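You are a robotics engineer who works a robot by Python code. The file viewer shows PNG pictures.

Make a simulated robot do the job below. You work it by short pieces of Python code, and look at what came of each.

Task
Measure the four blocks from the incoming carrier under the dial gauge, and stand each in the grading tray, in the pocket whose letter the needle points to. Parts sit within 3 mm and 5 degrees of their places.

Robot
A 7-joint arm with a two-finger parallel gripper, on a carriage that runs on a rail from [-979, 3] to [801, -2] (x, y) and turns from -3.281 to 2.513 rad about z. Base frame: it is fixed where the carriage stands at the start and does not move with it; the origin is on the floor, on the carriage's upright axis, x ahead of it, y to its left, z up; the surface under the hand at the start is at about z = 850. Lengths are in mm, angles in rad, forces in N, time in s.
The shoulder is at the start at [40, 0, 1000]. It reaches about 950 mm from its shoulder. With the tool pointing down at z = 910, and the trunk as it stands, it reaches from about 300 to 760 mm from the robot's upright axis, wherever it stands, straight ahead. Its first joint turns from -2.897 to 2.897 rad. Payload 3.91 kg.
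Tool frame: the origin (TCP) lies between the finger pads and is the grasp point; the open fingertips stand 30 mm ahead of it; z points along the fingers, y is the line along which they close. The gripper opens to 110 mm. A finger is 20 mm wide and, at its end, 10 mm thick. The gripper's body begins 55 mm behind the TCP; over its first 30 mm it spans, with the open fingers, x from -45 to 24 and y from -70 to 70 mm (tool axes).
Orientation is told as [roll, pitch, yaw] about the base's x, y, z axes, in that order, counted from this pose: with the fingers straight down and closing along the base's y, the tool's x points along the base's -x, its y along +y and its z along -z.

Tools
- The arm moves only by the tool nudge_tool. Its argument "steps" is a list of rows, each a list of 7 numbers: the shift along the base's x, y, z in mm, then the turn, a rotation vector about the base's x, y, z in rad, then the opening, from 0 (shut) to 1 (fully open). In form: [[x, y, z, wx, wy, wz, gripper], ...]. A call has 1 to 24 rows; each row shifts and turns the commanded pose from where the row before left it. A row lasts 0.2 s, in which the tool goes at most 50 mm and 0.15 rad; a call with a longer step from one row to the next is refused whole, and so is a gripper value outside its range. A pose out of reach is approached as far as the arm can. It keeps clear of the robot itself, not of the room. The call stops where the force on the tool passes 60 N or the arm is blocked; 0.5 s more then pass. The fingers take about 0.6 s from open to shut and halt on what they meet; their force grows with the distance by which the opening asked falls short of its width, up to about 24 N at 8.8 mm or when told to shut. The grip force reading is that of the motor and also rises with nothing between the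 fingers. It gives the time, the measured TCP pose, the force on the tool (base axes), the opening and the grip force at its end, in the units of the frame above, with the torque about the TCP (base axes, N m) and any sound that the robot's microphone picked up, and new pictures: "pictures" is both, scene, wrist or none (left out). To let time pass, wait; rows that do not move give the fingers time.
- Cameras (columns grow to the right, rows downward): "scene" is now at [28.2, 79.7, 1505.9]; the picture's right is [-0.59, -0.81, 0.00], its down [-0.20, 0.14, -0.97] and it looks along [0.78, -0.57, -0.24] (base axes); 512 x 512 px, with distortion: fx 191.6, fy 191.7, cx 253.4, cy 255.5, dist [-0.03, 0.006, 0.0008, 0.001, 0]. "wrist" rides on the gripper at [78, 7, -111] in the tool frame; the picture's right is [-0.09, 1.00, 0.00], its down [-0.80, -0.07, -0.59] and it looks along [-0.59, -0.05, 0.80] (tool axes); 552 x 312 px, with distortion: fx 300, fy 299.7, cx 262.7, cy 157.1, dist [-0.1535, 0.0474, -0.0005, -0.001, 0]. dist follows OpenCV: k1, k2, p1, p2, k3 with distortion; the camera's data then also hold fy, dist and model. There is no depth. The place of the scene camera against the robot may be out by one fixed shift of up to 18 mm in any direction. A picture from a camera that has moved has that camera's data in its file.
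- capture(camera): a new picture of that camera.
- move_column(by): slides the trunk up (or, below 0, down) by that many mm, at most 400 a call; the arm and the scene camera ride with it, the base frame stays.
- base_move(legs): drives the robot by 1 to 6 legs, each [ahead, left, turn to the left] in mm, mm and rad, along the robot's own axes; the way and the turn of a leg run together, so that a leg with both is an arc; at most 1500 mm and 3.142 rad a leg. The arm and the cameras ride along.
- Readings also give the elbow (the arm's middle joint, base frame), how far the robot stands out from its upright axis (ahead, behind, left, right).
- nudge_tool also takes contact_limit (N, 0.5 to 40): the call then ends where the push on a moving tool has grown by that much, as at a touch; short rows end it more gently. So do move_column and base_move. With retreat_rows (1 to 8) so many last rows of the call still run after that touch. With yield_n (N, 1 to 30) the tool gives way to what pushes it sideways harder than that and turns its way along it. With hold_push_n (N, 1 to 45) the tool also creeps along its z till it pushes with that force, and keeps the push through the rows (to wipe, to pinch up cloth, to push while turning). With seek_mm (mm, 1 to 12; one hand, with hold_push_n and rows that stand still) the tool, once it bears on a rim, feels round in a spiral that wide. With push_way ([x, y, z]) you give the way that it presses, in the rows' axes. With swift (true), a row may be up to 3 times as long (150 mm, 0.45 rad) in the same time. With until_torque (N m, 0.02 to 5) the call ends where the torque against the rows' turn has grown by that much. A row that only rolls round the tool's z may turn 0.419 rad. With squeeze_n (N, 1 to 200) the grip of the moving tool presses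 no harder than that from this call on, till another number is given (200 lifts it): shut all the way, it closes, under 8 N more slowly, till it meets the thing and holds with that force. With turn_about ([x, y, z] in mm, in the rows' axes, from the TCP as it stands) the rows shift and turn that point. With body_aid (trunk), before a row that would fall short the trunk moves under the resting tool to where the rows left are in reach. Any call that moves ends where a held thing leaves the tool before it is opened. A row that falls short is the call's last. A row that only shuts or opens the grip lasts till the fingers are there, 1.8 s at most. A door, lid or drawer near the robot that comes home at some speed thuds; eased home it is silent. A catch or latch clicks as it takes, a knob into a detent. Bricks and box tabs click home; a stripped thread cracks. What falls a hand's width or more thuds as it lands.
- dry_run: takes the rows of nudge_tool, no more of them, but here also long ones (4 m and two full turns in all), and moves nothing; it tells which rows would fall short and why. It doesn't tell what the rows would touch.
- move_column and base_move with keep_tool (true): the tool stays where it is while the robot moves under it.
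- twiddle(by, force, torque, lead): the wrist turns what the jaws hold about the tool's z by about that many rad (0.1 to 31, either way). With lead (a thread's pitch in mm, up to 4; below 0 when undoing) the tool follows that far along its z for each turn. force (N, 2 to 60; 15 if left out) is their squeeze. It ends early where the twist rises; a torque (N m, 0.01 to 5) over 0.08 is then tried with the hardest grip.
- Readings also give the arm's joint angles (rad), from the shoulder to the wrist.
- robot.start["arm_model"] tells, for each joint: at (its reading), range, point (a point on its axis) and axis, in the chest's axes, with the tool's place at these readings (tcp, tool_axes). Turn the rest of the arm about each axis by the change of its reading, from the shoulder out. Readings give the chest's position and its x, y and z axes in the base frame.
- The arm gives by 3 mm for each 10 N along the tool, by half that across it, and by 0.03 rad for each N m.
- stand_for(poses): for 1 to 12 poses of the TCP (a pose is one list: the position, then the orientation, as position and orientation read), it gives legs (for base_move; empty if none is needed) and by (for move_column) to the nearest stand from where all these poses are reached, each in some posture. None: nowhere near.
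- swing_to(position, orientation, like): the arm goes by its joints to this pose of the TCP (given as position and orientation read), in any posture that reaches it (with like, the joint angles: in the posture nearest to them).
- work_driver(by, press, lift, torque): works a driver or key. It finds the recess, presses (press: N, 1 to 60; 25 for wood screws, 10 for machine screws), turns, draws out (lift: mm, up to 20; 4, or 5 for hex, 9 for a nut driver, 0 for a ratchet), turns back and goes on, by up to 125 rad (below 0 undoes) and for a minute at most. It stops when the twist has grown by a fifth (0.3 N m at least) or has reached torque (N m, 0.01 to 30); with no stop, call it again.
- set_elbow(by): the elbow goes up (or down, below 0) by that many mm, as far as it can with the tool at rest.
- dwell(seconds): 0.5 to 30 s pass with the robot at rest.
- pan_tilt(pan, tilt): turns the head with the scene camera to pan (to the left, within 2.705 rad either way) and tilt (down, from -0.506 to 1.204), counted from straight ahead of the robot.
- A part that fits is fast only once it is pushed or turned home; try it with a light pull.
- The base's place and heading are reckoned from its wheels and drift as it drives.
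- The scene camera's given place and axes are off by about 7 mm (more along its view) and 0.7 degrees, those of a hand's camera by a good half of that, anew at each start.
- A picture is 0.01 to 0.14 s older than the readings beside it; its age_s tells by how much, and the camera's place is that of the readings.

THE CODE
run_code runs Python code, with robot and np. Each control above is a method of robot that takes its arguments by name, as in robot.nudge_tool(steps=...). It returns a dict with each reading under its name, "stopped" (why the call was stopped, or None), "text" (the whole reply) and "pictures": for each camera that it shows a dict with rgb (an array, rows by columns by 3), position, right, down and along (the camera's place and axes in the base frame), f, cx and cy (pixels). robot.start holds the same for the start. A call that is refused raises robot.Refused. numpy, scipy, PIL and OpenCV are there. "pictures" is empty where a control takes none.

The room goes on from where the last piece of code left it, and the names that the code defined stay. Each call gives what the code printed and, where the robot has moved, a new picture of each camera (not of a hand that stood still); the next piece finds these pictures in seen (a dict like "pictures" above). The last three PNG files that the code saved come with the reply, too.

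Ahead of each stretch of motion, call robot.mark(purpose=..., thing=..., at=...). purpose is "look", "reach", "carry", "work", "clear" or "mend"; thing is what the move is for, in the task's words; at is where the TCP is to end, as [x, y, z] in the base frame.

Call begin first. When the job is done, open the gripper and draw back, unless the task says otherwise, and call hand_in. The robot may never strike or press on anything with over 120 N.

Request:
begin()

```text
The code runs in /workdir/runs/start0.
t: 0.0
position: [175.7, -403.4, 1134.7]
orientation: [0.0, 0.001, 0.0]
force: [0.9, -0.2, 0.4]
ft_torque: [-0.01, -0.03, -0.01]
gripper_width: 109.7
gripper_force: 0.0
joint angles: [1.237, 0.073, -0.009, 1.705, 0.0, 1.363, -1.246]
elbow: [62.1, -61.6, 1376.6]
trunk travel left (down, up): [-445.0, 145.0]
robot x, y, heading: [-1.0, 1.6, 0.001]
stands out: [1012.0, 1189.0, 233.0, 473.0]
chest position: [-0.1, 0.6, 1000.6]
chest axes: [[1.0, 0.0, 0.0], [0.0, 1.0, 0.0], [0.0, 0.0, 1.0]]
head pan, tilt: [-0.634, 0.244]
at 0 s; pictures: scene, wrist
```

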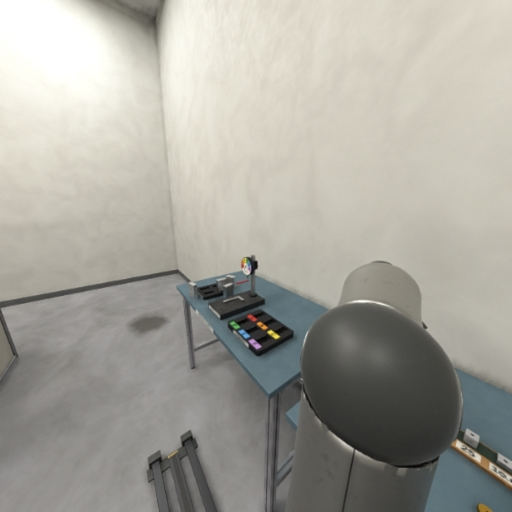

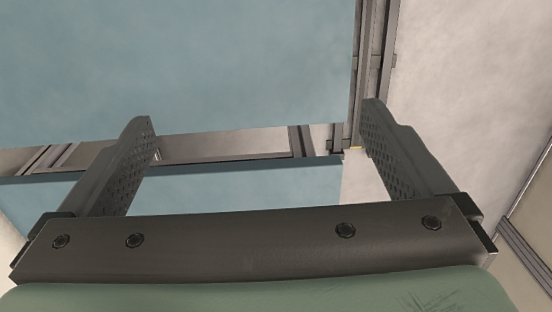

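```python
import cv2
from PIL import Image
s=robot.start
for k,v in s.items():
    if k!='pictures': print(k, v)
for c,p in s['pictures'].items():
    print(c,{k:v for k,v in p.items() if k!='rgb'})
im=s['pictures']['scene']['rgb']
Image.fromarray(im[230:400,160:330]).resize((1020,1020),Image.BICUBIC).save('a.png')
```

```text
stopped None
text t: 0.0
position: [175.7, -403.4, 1134.7]
orientation: [0.0, 0.001, 0.0]
force: [0.9, -0.2, 0.4]
ft_torque: [-0.01, -0.03, -0.01]
gripper_width: 109.7
gripper_force: 0.0
joint angles: [1.237, 0.073, -0.009, 1.705, 0.0, 1.363, -1.246]
elbow: [62.1, -61.6, 1376.6]
trunk travel left (down, up): [-445.0, 145.0]
robot x, y, heading: [-1.0, 1.6, 0.001]
stands out: [1012.0, 1189.0, 233.0, 473.0]
chest position: [-0.1, 0.6, 1000.6]
chest axes: [[1.0, 0.0, 0.0], [0.0, 1.0, 0.0], [0.0, 0.0, 1.0]]
head pan, tilt: [-0.634, 0.244]
t 0.0
position [175.7, -403.4, 1134.7]
orientation [0.0, 0.001, 0.0]
force [0.9, -0.2, 0.4]
ft_torque [-0.01, -0.03, -0.01]
gripper_width 109.7
gripper_force 0.0
joint angles [1.237, 0.073, -0.009, 1.705, 0.0, 1.363, -1.246]
elbow [62.1, -61.6, 1376.6]
trunk travel left (down, up) [-445.0, 145.0]
robot x, y, heading [-1.0, 1.6, 0.001]
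stands out [1012.0, 1189.0, 233.0, 473.0]
chest position [-0.1, 0.6, 1000.6]
chest axes [[1.0, 0.0, 0.0], [0.0, 1.0, 0.0], [0.0, 0.0, 1.0]]
head pan, tilt [-0.634, 0.244]
arm_model {'at': [1.23779, 0.07313, -0.00803, 1.70588, 0.00052, 1.36258, -1.24599], 'range': [[-2.86234, 2.86234], [-1.46608, 2.05949], [-2.56563, 2.56563], [0.03491, 2.56563], [-2.86234, 2.86234], [-2.00713, 2.00713], [-3.00197, 3.00197]], 'point': [[40.0, 0.0, -160.0], [40.0, 0.0, 0.0], [42.7, -7.9, 113.7], [61.1, -62.0, 376.2], [99.6, -176.2, 389.4], [176.0, -403.2, 338.8], [176.0, -403.2, 268.8]], 'axis': [[0.0, 0.0, -1.0], [0.9451, 0.3268, 0.0], [0.0239, -0.0691, 0.9973], [0.9477, 0.3192, -0.0006], [0.3122, -0.9273, -0.2067], [0.9477, 0.3191, -0.0001], [-0.0001, 0.0, -1.0]], 'slides': [False, False, False, False, False, False, False], 'tcp': [176.0, -403.2, 133.8], 'tool_axes': [[-1.0, 0.0, 0.0001], [0.0, 1.0, 0.0], [-0.0001, 0.0, -1.0]]}
scene {'position': array([  28.2,   79.7, 1505.9]), 'right': array([-0.5925, -0.8056,  0.    ]), 'down': array([-0.1951,  0.1435, -0.9702]), 'along': array([ 0.7816, -0.5748, -0.2422]), 'f': 191.6, 'cx': 253.4, 'cy': 255.5, 'fy': 191.7, 'dist': array([-0.03  ,  0.006 ,  0.0008,  0.001 ,  0.    ]), 'model': 'radial', 'age_s': 0.124}
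wrist {'position': array([  97.1, -395.2, 1244.6]), 'right': array([8.830e-02, 9.961e-01, 2.000e-04]), 'down': array([ 0.801 , -0.071 ,  0.5943]), 'along': array([ 0.592 , -0.0523, -0.8043]), 'f': 300.0, 'cx': 262.7, 'cy': 157.1, 'fy': 299.7, 'dist': array([-0.1535,  0.0474, -0.0005, -0.001 ,  0.    ]), 'model': 'radial', 'age_s': 0.138}
at 0 s; pictures: a.png
```

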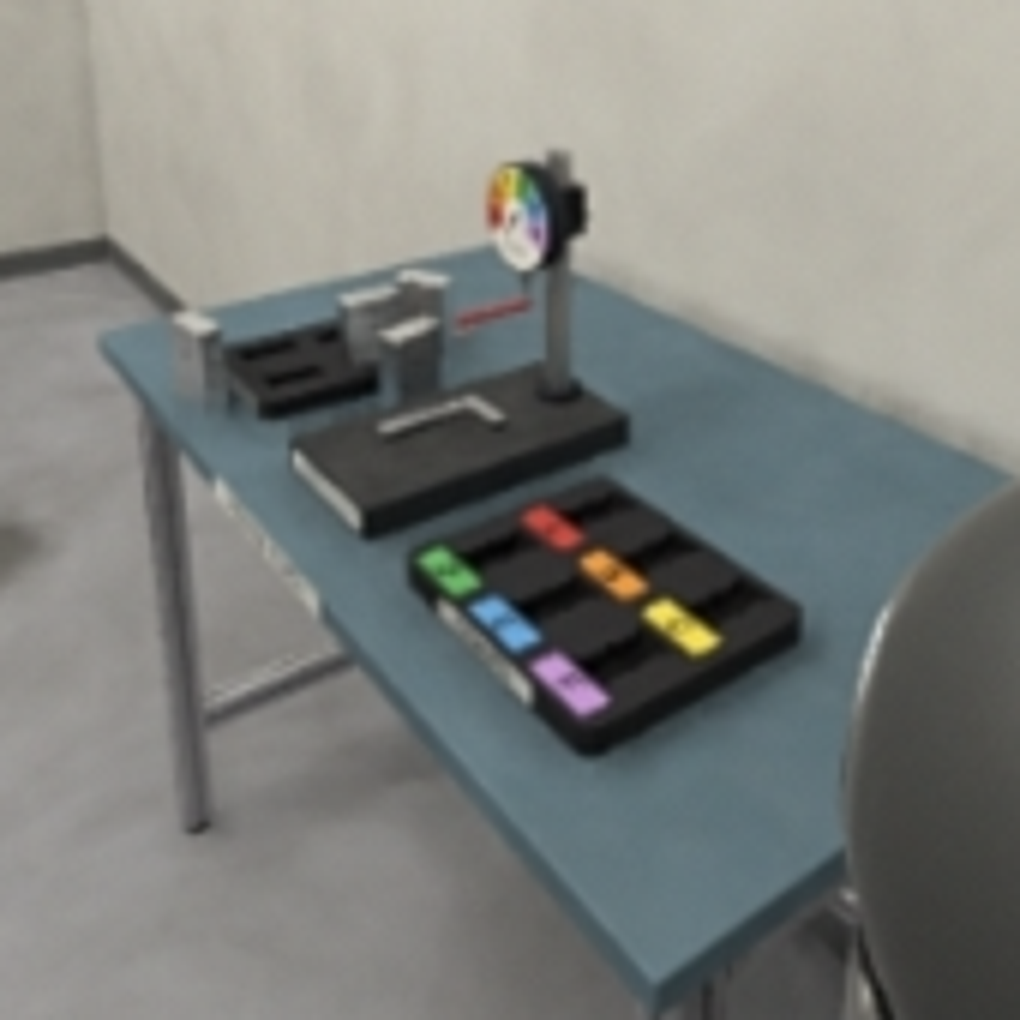

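```python
def K(p): return np.array([[p['f'],0,p['cx']],[0,p.get('fy',p['f']),p['cy']],[0,0,1.]])
def Rm(p): return np.array([p['right'],p['down'],p['along']],float)
def ray(p,u,v):
    n=cv2.undistortPointsIter(np.array([[[u,v]]],float),K(p),np.array(p['dist'],float),None,None,(cv2.TERM_CRITERIA_COUNT|cv2.TERM_CRITERIA_EPS,100,1e-9))[0,0]
    d=Rm(p).T@np.array([n[0],n[1],1.]); return d/np.linalg.norm(d)
def onz(p,u,v,z):
    d=ray(p,u,v); o=np.array(p['position'],float); return o+d*(z-o[2])/d[2]
def proj(p,P):
    P=np.atleast_2d(np.array(P,float)); c=(Rm(p)@(P-np.array(p['position'])).T).T
    return cv2.projectPoints(c,np.zeros(3),np.zeros(3),K(p),np.array(p['dist'],float))[0][:,0]
def tri(obs):
    A=np.zeros((3,3));b=np.zeros(3)
    for p,u,v in obs:
        d=ray(p,u,v);M=np.eye(3)-np.outer(d,d);A+=M;b+=M@np.array(p['position'])
    X=np.linalg.solve(A,b)
    return X,[np.round(proj(p,X)[0]-[u,v],1) for p,u,v in obs]
def crop(p,x0,y0,x1,y1,s,name='a.png',grid=0):
    im=p['rgb'] if isinstance(p,dict) else p
    c=cv2.resize(np.ascontiguousarray(im[y0:y1,x0:x1]).astype(np.uint8),None,fx=s,fy=s,interpolation=cv2.INTER_CUBIC)
    if grid:
        for x in range((x0//grid+1)*grid,x1,grid):
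            X=int((x-x0+.5)*s); cv2.line(c,(X,0),(X,8),(255,255,0),1); cv2.putText(c,str(x),(X-12,20),0,.4,(255,255,0),1)
        for y in range((y0//grid+1)*grid,y1,grid):
            Y=int((y-y0+.5)*s); cv2.line(c,(0,Y),(8,Y),(255,255,0),1); cv2.putText(c,str(y),(10,Y+4),0,.4,(255,255,0),1)
    Image.fromarray(c).save(name); return c
np.set_printoptions(precision=2,suppress=True)
S0=s['pictures']['scene']
def c2(u,v): return 160+(u+.5)/6-.5,230+(v+.5)/6-.5
for n,(u,v,z) in dict(tabnear=(655,985,850),tabfarfront=(100,335,850),tabfarback=(490,245,850),tray1=(590,735,870),tray2=(410,555,870),tray3=(610,478,870),tray4=(800,607,870),g1=(365,540,850),g2=(295,470,850),g3=(630,440,850),car=(265,420,850),blk=(205,410,850),col=(558,392,880)).items():
    print(n,onz(S0,*c2(u,v),z))
```

```text
tabnear [ 436.14 -289.35  850.  ]
tabfarfront [1676.58 -295.82  850.  ]
tabfarback [1688.04 -978.39  850.  ]
tray1 [ 607.62 -371.64  870.  ]
tray2 [ 896.87 -377.35  870.  ]
tray3 [ 896.22 -621.47  870.  ]
tray4 [ 620.69 -617.61  870.  ]
g1 [ 974.   -367.77  850.  ]
g2 [1146.42 -367.8   850.  ]
g3 [ 978.06 -717.36  850.  ]
car [1281.85 -387.64  850.  ]
blk [1351.7  -337.06  850.  ]
col [1082.13 -687.79  880.  ]
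at 0 s; pictures: none, as the robot has not moved
```

```python
def avg(cam,n=8):
    ps=[]
    for i in range(n):
        r=robot.capture(camera=cam); ps.append(r['pictures'][cam])
    p=dict(ps[-1]); p['rgb']=np.mean([q['rgb'].astype(float) for q in ps],0).round().astype(np.uint8); return p
S0=avg('scene',6)
crop(S0,180,245,280,325,10,'a.png')
robot.mark(purpose='reach',thing='blocks in the incoming carrier',at=[965,-405,1135])
r=robot.base_move(legs=[[790,0,0]])
print(r['text'])
```

```text
t: 4.2
position: [927.5, -408.5, 1133.6]
orientation: [0.0, 0.0, -0.018]
force: [-0.1, 0.4, 0.1]
ft_torque: [-0.01, 0.01, 0.01]
gripper_width: 109.7
gripper_force: 0.0
joint angles: [1.237, 0.073, -0.009, 1.705, 0.0, 1.363, -1.246]
elbow: [819.3, -67.4, 1377.7]
trunk travel left (down, up): [-445.0, 145.0]
robot x, y, heading: [761.8, -1.1, -0.019]
stands out: [254.0, 1950.0, 233.0, 473.0]
chest position: [759.9, -2.6, 999.1]
chest axes: [[0.9998, -0.0192, 0.0001], [0.0192, 0.9998, 0.0002], [-0.0001, -0.0002, 1.0]]
head pan, tilt: [-0.634, 0.244]
at 4 s; pictures: scene, wrist, a.png
```

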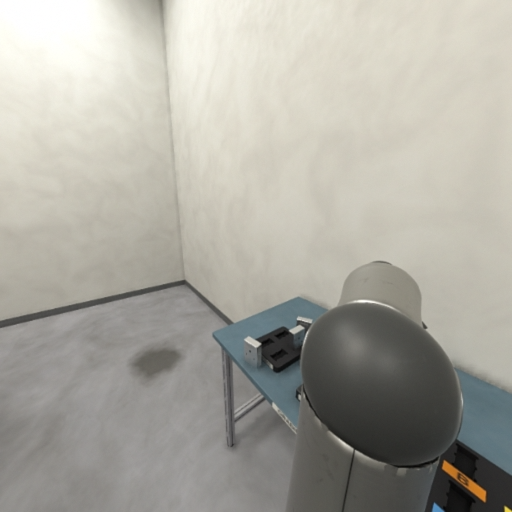

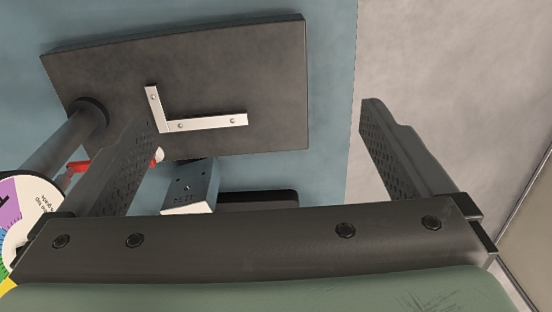

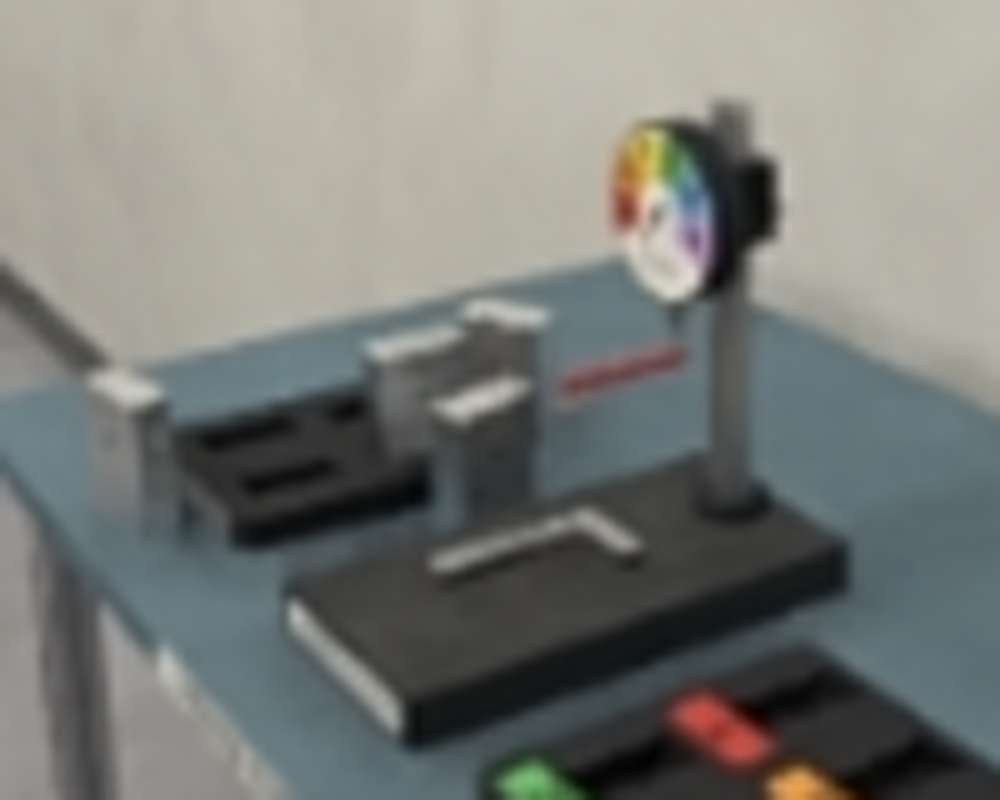

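```python
S1=avg('scene',6); W1=avg('wrist',6)
crop(S1,230,300,320,390,11,'a.png',10)
crop(W1,0,0,330,312,4,'b.png',20)
c=crop(W1,0,165,80,295,8,'c.png'); Image.fromarray(c).rotate(-125,expand=True,resample=Image.BICUBIC).save('c.png')
```

```text
at 4 s; pictures: a.png, b.png, c.png
```

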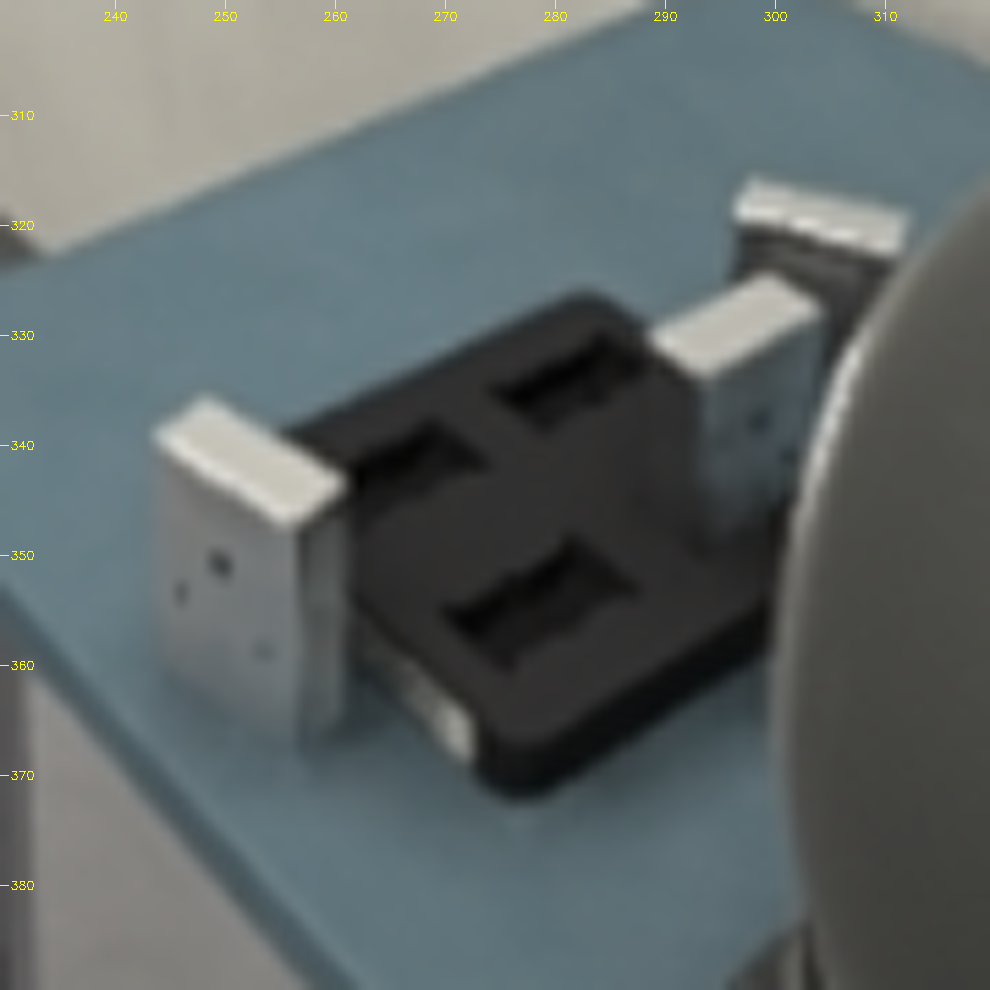

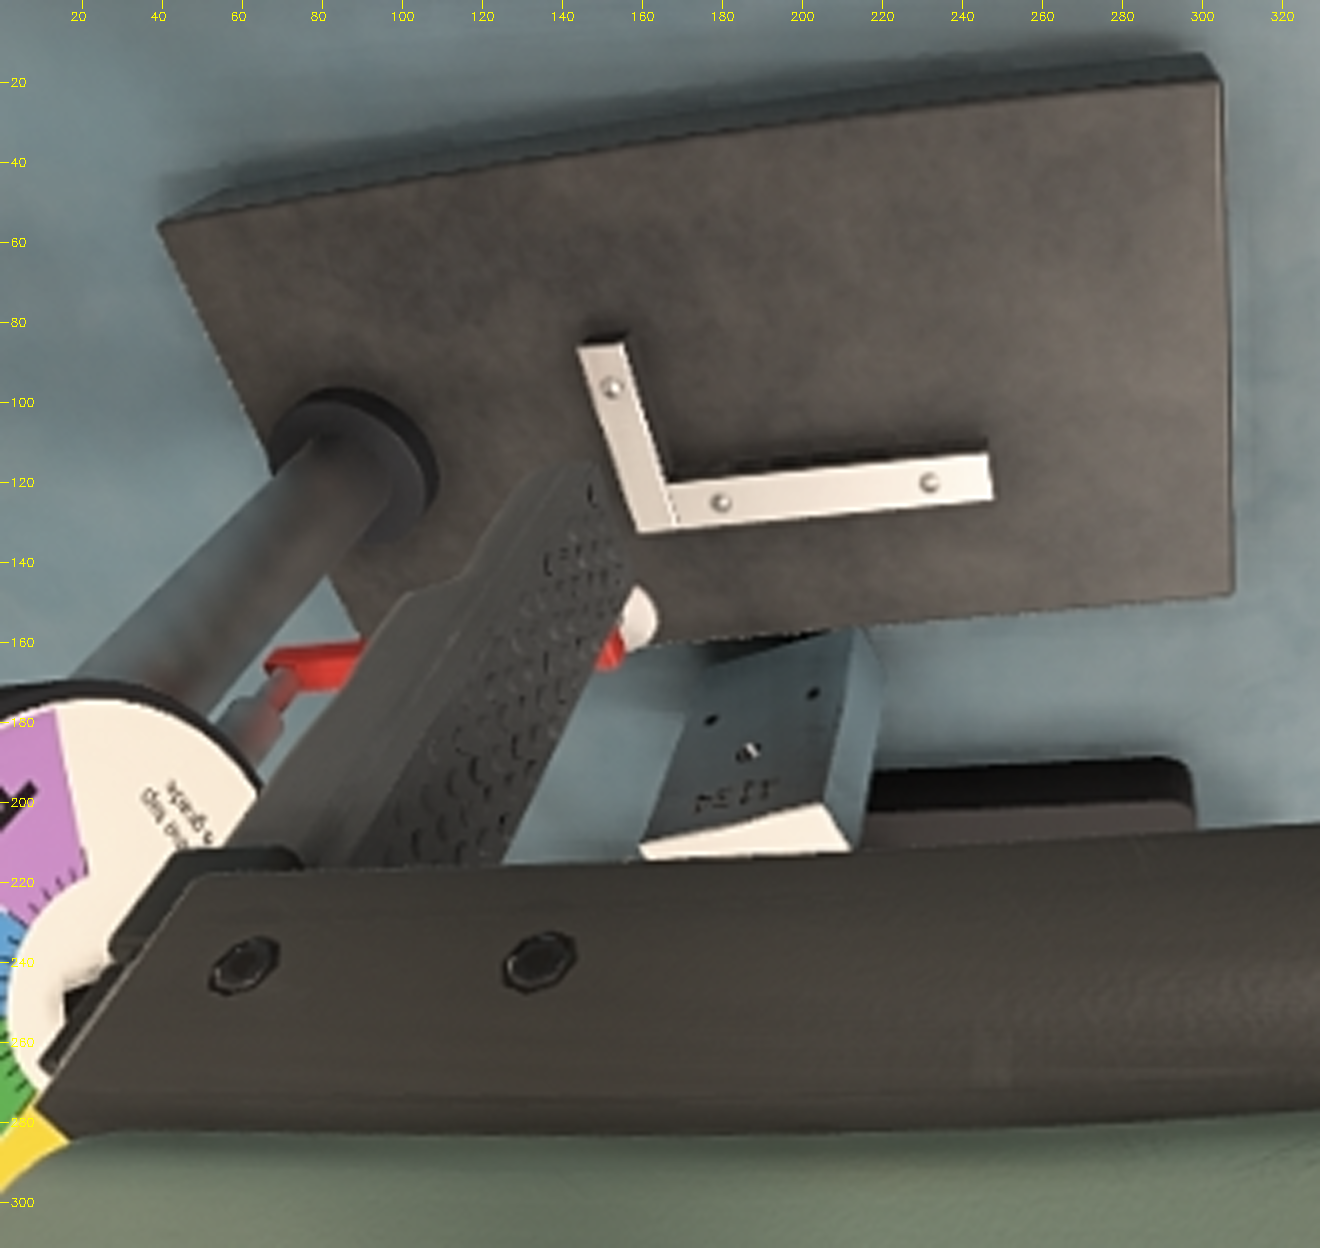

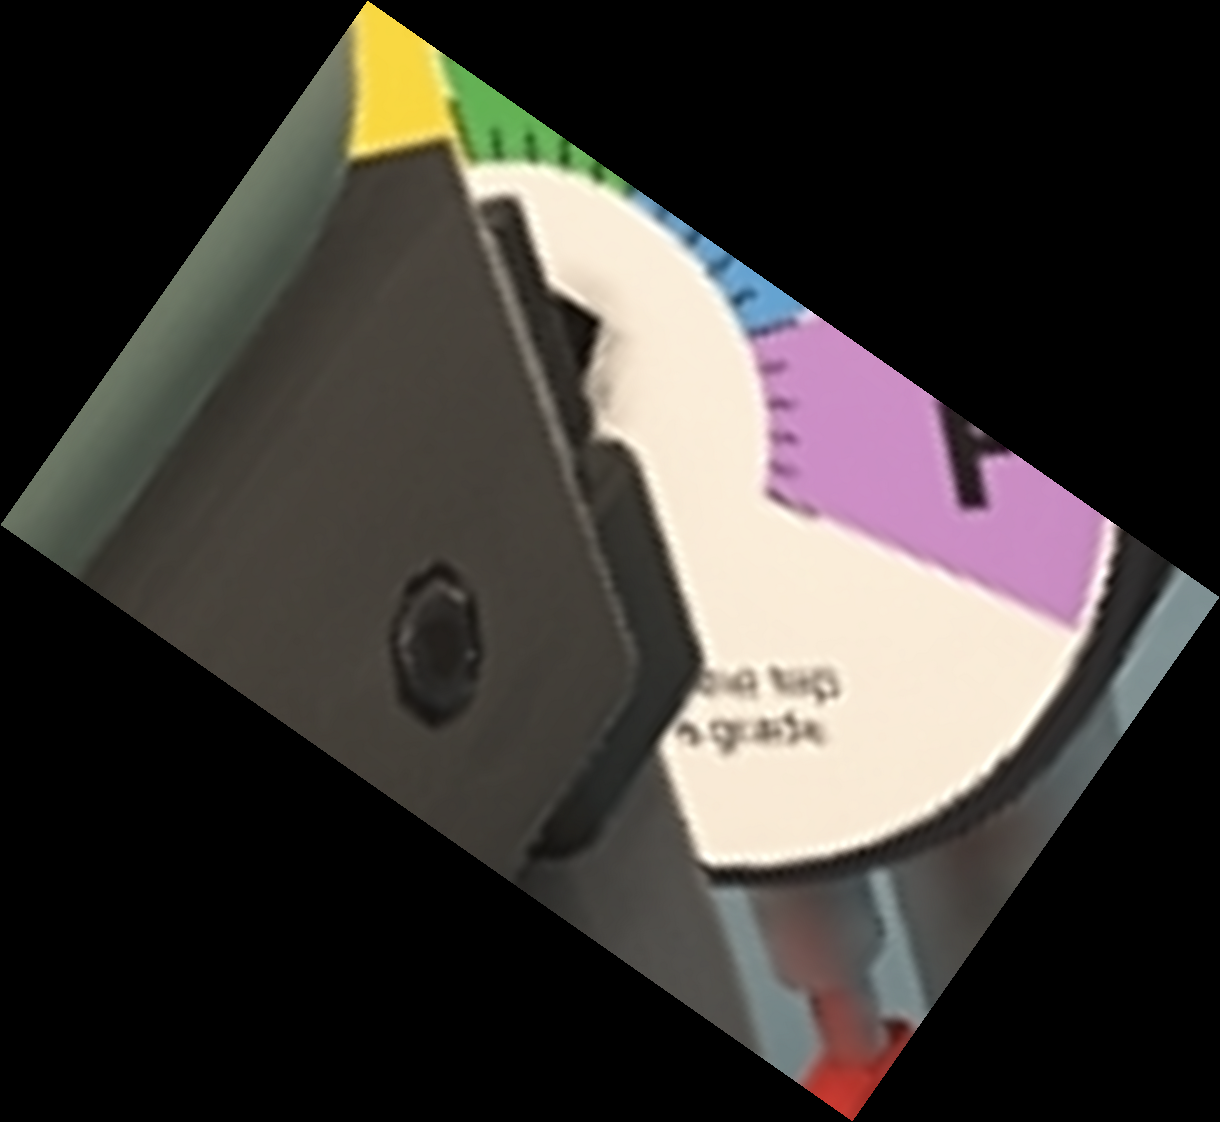

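```python
def cc(x0,y0,s): return lambda u,v:(x0+(u+.5)/s-.5,y0+(v+.5)/s-.5)
a0=cc(180,245,10); w1=cc(0,0,4); s1=cc(230,300,11)
print('plate front-left',tri([(S0,*a0(412,706)),(W1,*w1(1222,80))]))
print('plate back-left',tri([(S0,*a0(848,545)),(W1,*w1(160,227))]))
print('plate front-right',tri([(S0,*a0(288,582)),(W1,*w1(1233,593))]))
print('fence end',tri([(S0,*a0(432,562)),(W1,*w1(991,476))]))
print('fence corner',tri([(S0,*a0(585,511)),(W1,*w1(638,532))]))
print('fence end2',tri([(S0,*a0(636,549)),(W1,*w1(602,345))]))
print('ball',tri([(S0,*a0(570,402)),(W1,*w1(625,617))]))
print('plunger/red',tri([(S0,*a0(678,352)),(W1,*w1(290,675))]))
print('blk top c1',tri([(S0,*a0(452,420)),(W1,*w1(822,803))]))
print('blk top c2',tri([(S0,*a0(532,390)),(W1,*w1(640,846))]))
print('blkfront top',tri([(S0,*a0(127,389)),(S1,*s1(248,462))]))
print('blk carrier top',tri([(S0,*a0(415,343)),(S1,*s1(735,325))]))
print('blk back top',tri([(S0,*a0(507,316)),(S1,*s1(822,216))]))
for z in (880,890):
    print(z,[onz(W1,*w1(*q),z) for q in [(1222,80),(160,227),(1233,593)]])
    print(z+8,[onz(W1,*w1(*q),z+8) for q in [(988,453),(994,499),(668,484),(623,344),(578,348),(638,532)]])
```

```text
plate front-left (array([ 924.01, -355.66,  907.8 ]), [array([1.3, 0.2]), array([6. , 3.5])])
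plate back-left (array([ 915.19, -663.9 ,  923.02]), [array([ 0.2, -0.2]), array([ 1.8, -0. ])])
plate front-right (array([1096.02, -356.3 ,  909.01]), [array([1.4, 0.6]), array([5.5, 4.5])])
fence end (array([1027.56, -427.87,  932.89]), [array([1.8, 0.2]), array([8.4, 4.4])])
fence corner (array([1025.62, -537.14,  941.34]), [array([ 1.2, -0.3]), array([6.8, 1.4])])
fence end2 (array([ 965.03, -533.4 ,  939.13]), [array([ 0.7, -0.2]), array([4.2, 0.8])])
ball (array([ 989.61, -502.91, 1038.79]), [array([ 0.8, -0.2]), array([6.4, 1.2])])
plunger/red (array([ 981.14, -574.77, 1058.3 ]), [array([ 0.2, -0.2]), array([ 2.4, -0.4])])
blk top c1 (array([1104.66, -487.12,  987.74]), [array([1.8, 0.3]), array([9.3, 4.5])])
blk top c2 (array([1100.66, -543.54, 1000.07]), [array([ 1.3, -0.2]), array([7.4, 1.7])])
blkfront top (array([1323.44, -325.78,  977.92]), [array([-0.1,  0.1]), array([ 0.1, -0.1])])
blk carrier top (array([1260.66, -524.2 ,  987.03]), [array([-0.1,  0.2]), array([ 0.1, -0.3])])
blk back top (array([1296.57, -624.49,  977.71]), [array([ 0., -0.]), array([-0. ,  0.1])])
880 [array([ 925.56, -358.88,  880.  ]), array([ 923.74, -701.73,  880.  ]), array([1108.18, -360.6 ,  880.  ])]
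888 [array([1036.38, -442.11,  888.  ]), array([1054.28, -442.51,  888.  ]), array([1035.56, -553.82,  888.  ]), array([ 983.21, -553.86,  888.  ]), array([ 982.54, -569.24,  888.  ]), array([1053.3 , -570.42,  888.  ])]
890 [array([ 923.46, -360.01,  890.  ]), array([ 921.69, -693.48,  890.  ]), array([1101.08, -361.69,  890.  ])]
898 [array([1031.14, -440.93,  898.  ]), array([1048.54, -441.32,  898.  ]), array([1030.34, -549.52,  898.  ]), array([ 979.45, -549.56,  898.  ]), array([ 978.8, -564.5,  898. ]), array([1047.58, -565.66,  898.  ])]
at 4 s; pictures: none, as the robot has not moved
```

```python
for z in (950,975):
    print('z',z)
    for n,q in dict(F=[(207,398),(347,484),(292,527),(153,436)],C=[(768,273),(820,311),(703,377),(650,339)],B=[(752,180),(908,213),(898,253),(736,216)]).items():
        P=np.array([onz(S1,*s1(*a),z) for a in q]); e=[P[(i+1)%4]-P[i] for i in range(4)]
        print(n,P.mean(0),[(round(np.linalg.norm(x)),round(np.degrees(np.arctan2(x[1],x[0])))) for x in e])
for z in (830,850,870,890):
    print(z,onz(S1,*s1(0,585),z),onz(S1,*s1(360,985),z),onz(W1,357.5,5,z),onz(W1,345,200,z), onz(S0,*c2(655,985),z), onz(S0,*c2(100,335),z))
from scipy.spatial.transform import Rotation as Rot
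AM=s['arm_model']
def fk(q):
    T=np.eye(4); pts=[]
    for i in range(7):
        a=np.array(AM['axis'][i]); a/=np.linalg.norm(a); p=np.array(AM['point'][i])
        pts.append(T[:3,:3]@p+T[:3,3])
        R=Rot.from_rotvec(a*(q[i]-AM['at'][i])).as_matrix(); M=np.eye(4); M[:3,:3]=R; M[:3,3]=p-R@p; T=T@M
    return T[:3,:3]@np.array(AM['tcp'])+T[:3,3], T[:3,:3]@np.array(AM['tool_axes']).T, np.array(pts)
print(fk(np.zeros(7)))
R0=np.diag([-1.,1,-1])
def Rof(o): return Rot.from_euler('xyz',o).as_matrix()@R0
def oof(R): return Rot.from_matrix(R@R0).as_euler('xyz')
print({k:v for k,v in W1.items() if k!='rgb'})
print(robot.capture(camera='wrist').keys())
```

```text
z 950
F [1352.4 -347.1  950. ] [(75, -170), (32, 100), (75, 9), (31, -79)]
C [1293.49 -565.91  950.  ] [(32, 172), (75, 89), (31, -3), (77, -90)]
B [1323.93 -662.87  950.  ] [(73, -151), (35, 119), (74, 28), (34, -63)]
z 975
F [1327.05 -328.03  975.  ] [(72, -170), (30, 100), (71, 9), (30, -79)]
C [1270.79 -537.    975.  ] [(31, 172), (71, 89), (30, -3), (74, -90)]
B [1299.86 -629.59  975.  ] [(70, -151), (34, 119), (70, 28), (32, -63)]
830 [1474.7  -302.93  830.  ] [1231.37 -304.31  830.  ] [ 922.62 -283.82  830.  ] [1276.27 -283.96  830.  ] [ 448.58 -300.6   830.  ] [1726.84 -307.27  830.  ]
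850 [1454.4  -291.68  850.  ] [1218.27 -293.03  850.  ] [ 919.07 -289.42  850.  ] [1255.69 -289.55  850.  ] [ 436.14 -289.35  850.  ] [1676.58 -295.82  850.  ]
870 [1434.1  -280.44  870.  ] [1205.18 -281.75  870.  ] [ 915.52 -295.02  870.  ] [1235.11 -295.14  870.  ] [ 423.71 -278.09  870.  ] [1626.31 -284.37  870.  ]
890 [1413.8 -269.2  890. ] [1192.08 -270.46  890.  ] [ 911.97 -300.62  890.  ] [1214.53 -300.74  890.  ] [ 411.27 -266.84  890.  ] [1576.05 -272.92  890.  ]
(array([ 39.99,   0.  , 944.96]), array([[ 1.,  0.,  0.],
       [-0.,  1.,  0.],
       [-0., -0.,  1.]]), array([[  40.  ,    0.  , -160.  ],
       [  40.  ,    0.  ,   -0.  ],
       [  40.02,   -0.03,  114.01],
       [  77.83,   -0.02,  379.98],
       [  40.  ,    0.01,  495.16],
       [  40.  ,   -0.01,  739.96],
       [  40.  ,   -0.  ,  809.96]]))
{'position': array([ 848.9, -400.1, 1245.3]), 'right': array([ 0.11,  0.99, -0.  ]), 'down': array([ 0.8 , -0.09,  0.6 ]), 'along': array([ 0.59, -0.06, -0.8 ]), 'f': 300.0, 'cx': 262.7, 'cy': 157.1, 'fy': 299.7, 'dist': array([-0.15,  0.05, -0.  , -0.  ,  0.  ]), 'model': 'radial', 'age_s': 0.119}
dict_keys(['stopped', 'text', 'taken', 'pictures'])
at 4 s; pictures: none, as the robot has not moved
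```

```python
from scipy.optimize import least_squares
def onpl(p,u,v,P,n):
    d=ray(p,u,v); o=np.array(p['position'],float); n=np.array(n,float); return o+d*((np.array(P)-o)@n)/(d@n)
for n,q in dict(ball=w1(625,617),pl=w1(290,675),hub=(20,250),col=w1(355,470)).items(): print(n,onpl(W1,*q,[1018,0,0],[1,0,0]))
for n,q in dict(ball=a0(570,402),pl=a0(678,352),hub=a0(660,212),top=a0(650,122),bot=a0(672,302),col=a0(730,497),coltop=a0(730,103)).items(): print(n,onpl(S0,*q,[1060,0,0],[1,0,0]))
print(np.degrees(np.arccos(ray(S0,302,370)@ray(S0,462,405)))/2)
def Rtool(az,th):
    # az: azimuth the fingers lean toward; th: tilt from straight down; camera trails behind
    return Rot.from_euler('z',az).as_matrix()@Rot.from_euler('y',-th).as_matrix()@R0
def ik(P,R,base,q0,j3=None):
    x,y,h,z=base; Rb=Rot.from_euler('z',h).as_matrix(); o=np.array([x,y,z])
    Pl=Rb.T@(np.array(P)-o); Rl=Rb.T@R; rg=np.array(AM['range']); q0=np.array(q0,float)
    def f(q):
        p,r,_=fk(q); e=list(p-Pl)+list(300*Rot.from_matrix(r@Rl.T).as_rotvec())+list(.05*(q-q0))
        if j3 is not None: e.append(50*(q[2]-j3))
        return e
    so=least_squares(f,np.clip(q0,rg[:,0]+1e-3,rg[:,1]-1e-3),bounds=(rg[:,0],rg[:,1]))
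    p,r,pts=fk(so.x); return so.x,np.linalg.norm(so.fun[:6]),(Rb@pts.T).T+o
def segd(a,b,c,d):
    A=a+(b-a)*np.linspace(0,1,80)[:,None]; B=c+(d-c)*np.linspace(0,1,30)[:,None]
    return np.linalg.norm(A[:,None]-B[None],axis=2).min()
qn=r['joint angles']
G=np.array([1020,-515,975.]); D=np.array([1018,-580,1110.])
for bx,h in [(761,-.02),(801,-.95),(801,-1.5)]:
  for z in (1000,900,800):
    for th in (35,50):
        R=Rtool(-np.pi/2,np.radians(th)); q,e,pts=ik(G,R,(bx,-2,h,z),qn,0)
        hd=np.array([bx-100*np.sin(h),-2+100*np.cos(h),z+505]); d=D-hd; d[2]=0; cam=hd+35*d/np.linalg.norm(d)
        print(bx,h,z,th,q,round(e,1),'elbow',round(segd(cam,D,pts[3],pts[3]+1)),'fore',round(segd(cam,D,pts[4],pts[5])),'hand',round(segd(cam,D,pts[5],G)))
```

```text
ball [1018.   -531.74  993.75]
pl [1018.   -626.29 1006.53]
hub [1018.   -616.32 1114.27]
col [1018.   -669.97  883.21]
ball [1060.   -538.83 1004.95]
pl [1060.   -626.91 1020.41]
hub [1060.   -613.11 1124.44]
top [1060.   -605.84 1188.42]
bot [1060.   -622.26 1058.1 ]
col [1060.   -671.39  898.47]
coltop [1060.   -671.86 1191.83]
14.802452517948383
761 -0.02 1000 35 [ 1.04  0.32 -0.    1.97 -0.76  0.42  1.14] 0.0 elbow 32 fore 40 hand 87
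761 -0.02 1000 50 [ 1.    0.3  -0.    2.11  1.42 -0.42 -1.03] 0.0 elbow 38 fore 56 hand 133
761 -0.02 900 35 [ 1.04  0.19 -0.    1.83 -0.49  0.63  0.84] 0.0 elbow 59 fore 42 hand 76
761 -0.02 900 50 [ 1.    0.15 -0.    1.99 -1.14  0.46  1.47] 0.0 elbow 62 fore 58 hand 116
761 -0.02 800 35 [ 1.04  0.14 -0.    1.61 -0.37  0.87  0.67] 0.0 elbow 85 fore 48 hand 68
761 -0.02 800 50 [ 1.    0.06 -0.    1.81 -0.76  0.62  1.04] 0.0 elbow 87 fore 63 hand 100
801 -0.95 1000 35 [ 0.13  0.23 -0.    2.09 -0.82  0.38  1.2 ] 0.0 elbow 52 fore 23 hand 79
801 -0.95 1000 50 [ 0.08  0.22  0.    2.23  1.32 -0.42 -0.92] 0.0 elbow 50 fore 39 hand 129
801 -0.95 900 35 [ 0.13  0.1   0.    1.95 -0.5   0.6   0.84] 0.0 elbow 87 fore 39 hand 62
801 -0.95 900 50 [ 0.08  0.06  0.    2.11 -1.18  0.44  1.51] 0.0 elbow 91 fore 59 hand 108
801 -0.95 800 35 [ 0.13  0.04  0.    1.74 -0.37  0.85  0.67] 0.0 elbow 110 fore 34 hand 46
801 -0.95 800 50 [ 0.08 -0.04  0.    1.92 -0.77  0.61  1.04] 0.0 elbow 119 fore 65 hand 84
801 -1.5 1000 35 [-0.48  0.24  0.    2.08 -0.84  0.41  1.26] 0.0 elbow 81 fore 43 hand 85
801 -1.5 1000 50 [-0.53  0.23  0.    2.22  1.39 -0.46 -0.95] 0.0 elbow 78 fore 57 hand 136
801 -1.5 900 35 [-0.48  0.11  0.    1.94 -0.53  0.63  0.91] 0.0 elbow 114 fore 52 hand 66
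801 -1.5 900 50 [-0.53  0.07  0.    2.1  -1.18  0.49  1.55] 0.0 elbow 119 fore 77 hand 113
801 -1.5 800 35 [-0.48  0.05  0.    1.72 -0.4   0.87  0.73] 0.0 elbow 134 fore 38 hand 47
801 -1.5 800 50 [-0.53 -0.02  0.    1.91 -0.8   0.65  1.1 ] 0.0 elbow 144 fore 74 hand 87
at 4 s; pictures: none, as the robot has not moved
```

```python
G=np.array([1020,-515,962.]); D=np.array([1018,-615,1115.])
def vis(cam,pts,G):
    out=[]
    for a in (-100,-60,-20,20,60,100):
        T=D+40*np.array([-np.sin(np.radians(a)),0,np.cos(np.radians(a))])
        out.append(round(min(segd(cam,T,pts[3],pts[4])-55,segd(cam,T,pts[4],pts[5])-48,segd(cam,T,pts[5],G+(pts[5]-G)*.3)-50)))
    return out
for bx,h,js in [(761,-.02,(0,.4,.8)),(801,-1.5,(0,-.4)),(801,-1.9,(0,-.4))]:
  for z in (1000,900,800):
    for j3 in js:
        R=Rtool(-np.pi/2,np.radians(45)); q,e,pts=ik(G,R,(bx,-2,h,z),[1+h,.2,0,2,-.7,.6,1],j3)
        hd=np.array([bx-100*np.sin(h),-2+100*np.cos(h),z+505]); d=D-hd; d[2]=0; cam=hd+35*d/np.linalg.norm(d)
        print(bx,h,z,q,round(e,1),pts[3].round(),vis(cam,pts,G))
print(robot.dry_run(steps=[[220,-20,-60,*Rot.from_matrix(Rtool(-1.7,np.radians(45))@Rof(r['orientation']).T).as_rotvec(),1]])['text'])
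```

```text
761 -0.02 1000 [ 1.01  0.33 -0.    2.08 -1.5   0.37  1.89] 0.0 [ 882. -138. 1348.] [-19, -11, -4, 0, 0, -3]
761 -0.02 1000 [ 1.36  0.35  0.4   2.08 -1.57  0.49  1.9 ] 0.0 [ 847. -160. 1345.] [-24, -15, -12, -15, -22, -30]
761 -0.02 1000 [ 1.68  0.44  0.8   2.08 -1.65  0.65  1.89] 0.0 [ 803. -189. 1333.] [-8, 1, 2, -3, -14, -26]
761 -0.02 900 [ 1.01  0.17 -0.    1.96 -0.93  0.47  1.27] 0.0 [ 854.  -91. 1268.] [0, 10, 19, 21, 18, 12]
761 -0.02 900 [ 1.37  0.19  0.4   1.96 -1.04  0.53  1.35] 0.0 [ 834. -104. 1267.] [-7, 3, 11, 13, 9, 2]
761 -0.02 900 [ 1.72  0.24  0.8   1.96 -1.16  0.61  1.43] 0.0 [ 809. -121. 1263.] [-8, 2, 8, 8, 2, -8]
761 -0.02 800 [ 1.01  0.09 -0.    1.77 -0.63  0.67  0.92] 0.0 [ 838.  -65. 1175.] [5, 15, 23, 28, 26, 20]
761 -0.02 800 [ 1.38  0.1   0.4   1.77 -0.69  0.69  0.96] 0.0 [ 827.  -71. 1175.] [2, 12, 20, 23, 21, 14]
761 -0.02 800 [ 1.74  0.13  0.8   1.77 -0.77  0.72  1.02] 0.0 [ 813.  -80. 1174.] [0, 10, 17, 19, 15, 6]
801 -1.5 1000 [-0.51  0.25 -0.    2.19 -1.56  0.4   2.  ] 0.0 [ 877. -152. 1358.] [12, 20, 22, 19, 11, 2]
801 -1.5 1000 [-0.87  0.27 -0.4   2.19 -1.51  0.3   1.99] 0.0 [ 905. -134. 1356.] [12, 20, 24, 22, 17, 10]
801 -1.5 900 [-0.51  0.09 -0.    2.07 -0.98  0.49  1.36] 0.0 [ 844. -102. 1275.] [29, 35, 37, 33, 25, 17]
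801 -1.5 900 [-0.89  0.1  -0.4   2.07 -0.91  0.46  1.31] 0.0 [ 854.  -95. 1275.] [26, 33, 35, 32, 25, 17]
801 -1.5 800 [-0.51  0.    0.    1.88 -0.67  0.68  0.98] 0.0 [ 825.  -74. 1180.] [29, 40, 42, 39, 32, 25]
801 -1.5 800 [-0.91  0.   -0.4   1.88 -0.66  0.68  0.98] 0.0 [ 825.  -74. 1180.] [29, 40, 42, 38, 32, 24]
801 -1.9 1000 [-0.94  0.28 -0.    2.15 -1.52  0.42  1.97] 0.0 [ 869. -155. 1355.] [24, 32, 35, 32, 25, 17]
801 -1.9 1000 [-1.3   0.3  -0.4   2.16 -1.44  0.31  1.94] 0.0 [ 899. -134. 1353.] [27, 35, 40, 39, 34, 27]
801 -1.9 900 [-0.94  0.12 -0.    2.04 -0.98  0.51  1.37] 0.0 [ 835. -107. 1273.] [38, 44, 46, 43, 36, 28]
801 -1.9 900 [-1.31  0.13 -0.4   2.04 -0.9   0.47  1.32] 0.0 [ 848.  -98. 1273.] [36, 42, 45, 43, 37, 29]
801 -1.9 800 [-0.94  0.03  0.    1.85 -0.68  0.7   1.02] 0.0 [ 816.  -80. 1179.] [35, 46, 47, 45, 39, 33]
801 -1.9 800 [-1.33  0.03 -0.4   1.85 -0.66  0.69  1.  ] 0.0 [ 819.  -77. 1179.] [35, 45, 46, 44, 38, 32]
every row is in reach
at 4 s; pictures: scene, wrist
```

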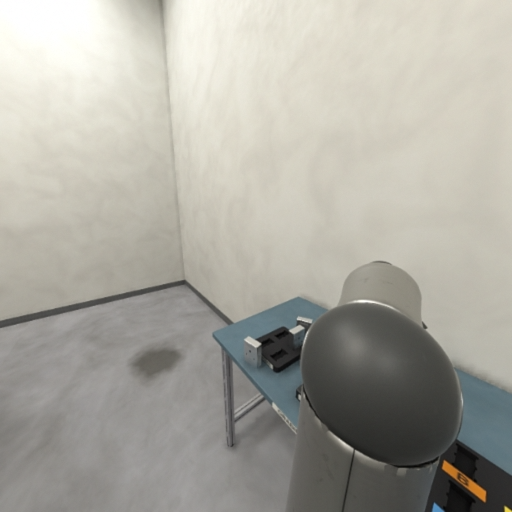

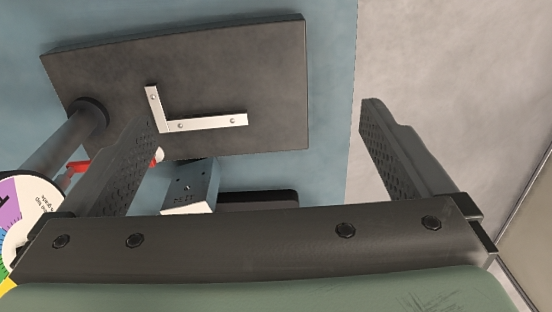

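```python
robot.mark(purpose='reach',thing='blocks from the incoming carrier',at=[927,-408,1133])
r=robot.base_move(legs=[[39,0,0],[0,0,-1.55]],keep_tool=True)
print(r['text'])
W2=avg('wrist',6); W2['r']=r
robot.mark(purpose='look',thing='dial gauge, carrier and grading tray',at=r['position'])
r=robot.pan_tilt(pan=0.35,tilt=0.75)
print(r['text'])
S2=avg('scene',6)
crop(S2,120,160,400,400,4,'a.png',20)
```

```text
t: 17.8
position: [942.1, -403.3, 1131.8]
orientation: [-0.001, 0.003, 0.021]
force: [-0.6, 0.5, -0.1]
ft_torque: [0.02, 0.02, 0.0]
gripper_width: 109.7
gripper_force: 0.0
joint angles: [0.354, -0.033, 0.677, 1.819, 0.017, 1.347, -1.232]
elbow: [817.1, -63.1, 1381.5]
trunk travel left (down, up): [-445.0, 145.0]
robot x, y, heading: [795.3, -0.8, -1.528]
stands out: [476.0, 209.0, 233.0, 1990.0]
chest position: [796.5, -1.8, 998.7]
chest axes: [[0.038, -0.9993, 0.0001], [0.9993, 0.038, -0.0001], [0.0001, 0.0001, 1.0]]
head pan, tilt: [-0.634, 0.244]
t: 19.5
position: [941.9, -403.4, 1131.7]
orientation: [-0.001, 0.003, 0.021]
force: [-0.1, -0.7, 0.3]
ft_torque: [0.03, -0.01, -0.01]
gripper_width: 109.7
gripper_force: 0.1
joint angles: [0.354, -0.033, 0.677, 1.819, 0.017, 1.347, -1.232]
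elbow: [817.1, -63.1, 1381.5]
trunk travel left (down, up): [-445.0, 145.0]
robot x, y, heading: [795.3, -0.8, -1.528]
stands out: [476.0, 209.0, 269.0, 1990.0]
chest position: [796.4, -1.9, 998.7]
chest axes: [[0.038, -0.9993, 0.0], [0.9993, 0.038, 0.0], [0.0, 0.0, 1.0]]
head pan, tilt: [0.349, 0.752]
at 19 s; pictures: scene, wrist, a.png
```

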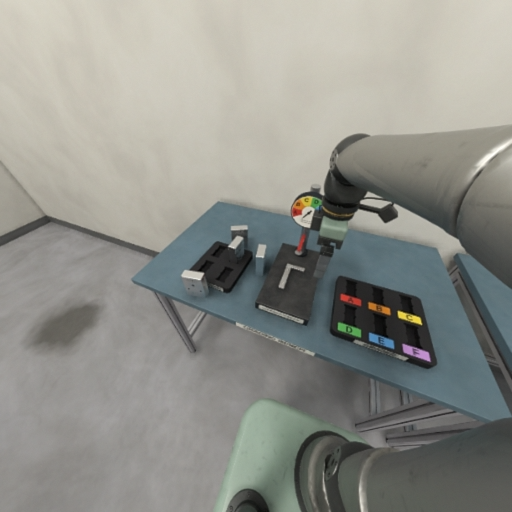

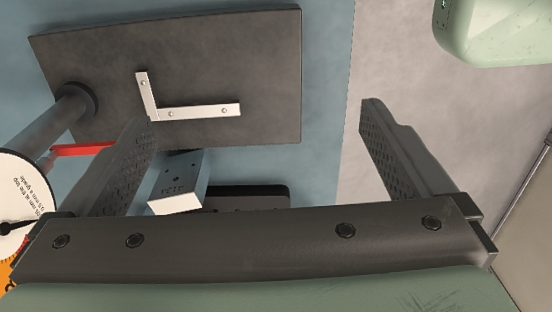

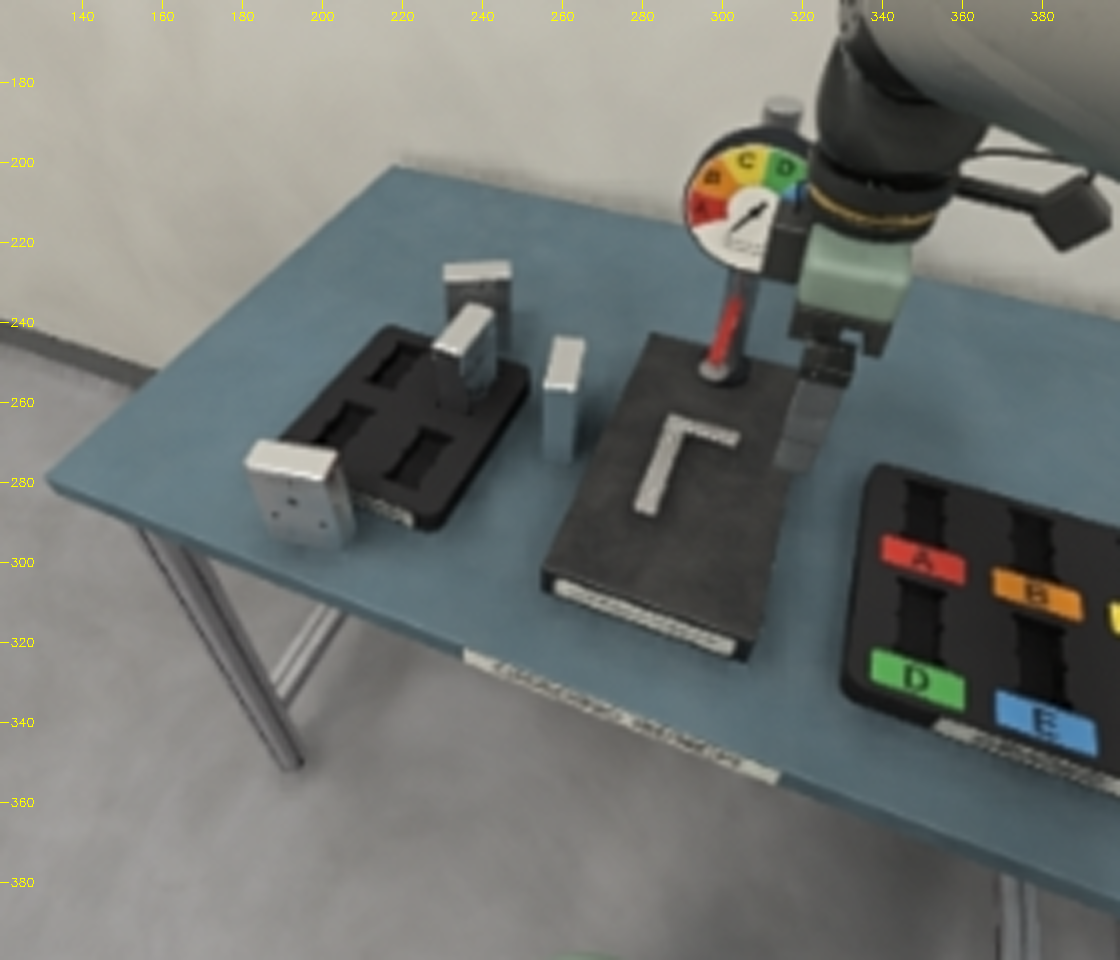

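```python
robot.mark(purpose='reach',thing='first block',at=[942,-403,1012])
r=robot.move_column(by=-120)
print(r['text'])
W3=avg('wrist',6); W3['r']=r; S3=avg('scene',10)
crop(S3,150,140,460,370,4,'a.png',20)
c=crop(W2,0,140,80,295,7,'c.png'); Image.fromarray(c).rotate(-115,expand=True,resample=Image.BICUBIC).save('c.png')
```

```text
t: 21.5
position: [942.8, -403.1, 1014.0]
orientation: [-0.003, 0.003, 0.021]
force: [-0.8, -0.4, -0.4]
ft_torque: [0.0, 0.01, 0.02]
gripper_width: 109.7
gripper_force: 0.0
joint angles: [0.361, -0.035, 0.684, 1.819, 0.019, 1.349, -1.234]
elbow: [818.6, -66.0, 1260.3]
trunk travel left (down, up): [-325.0, 265.0]
robot x, y, heading: [795.3, -0.8, -1.528]
stands out: [476.0, 209.0, 269.0, 1990.0]
chest position: [798.7, -2.2, 879.8]
chest axes: [[0.038, -0.9993, 0.0], [0.9993, 0.038, 0.0], [0.0, 0.0, 1.0]]
head pan, tilt: [0.351, 0.752]
at 22 s; pictures: scene, wrist, a.png, c.png
```

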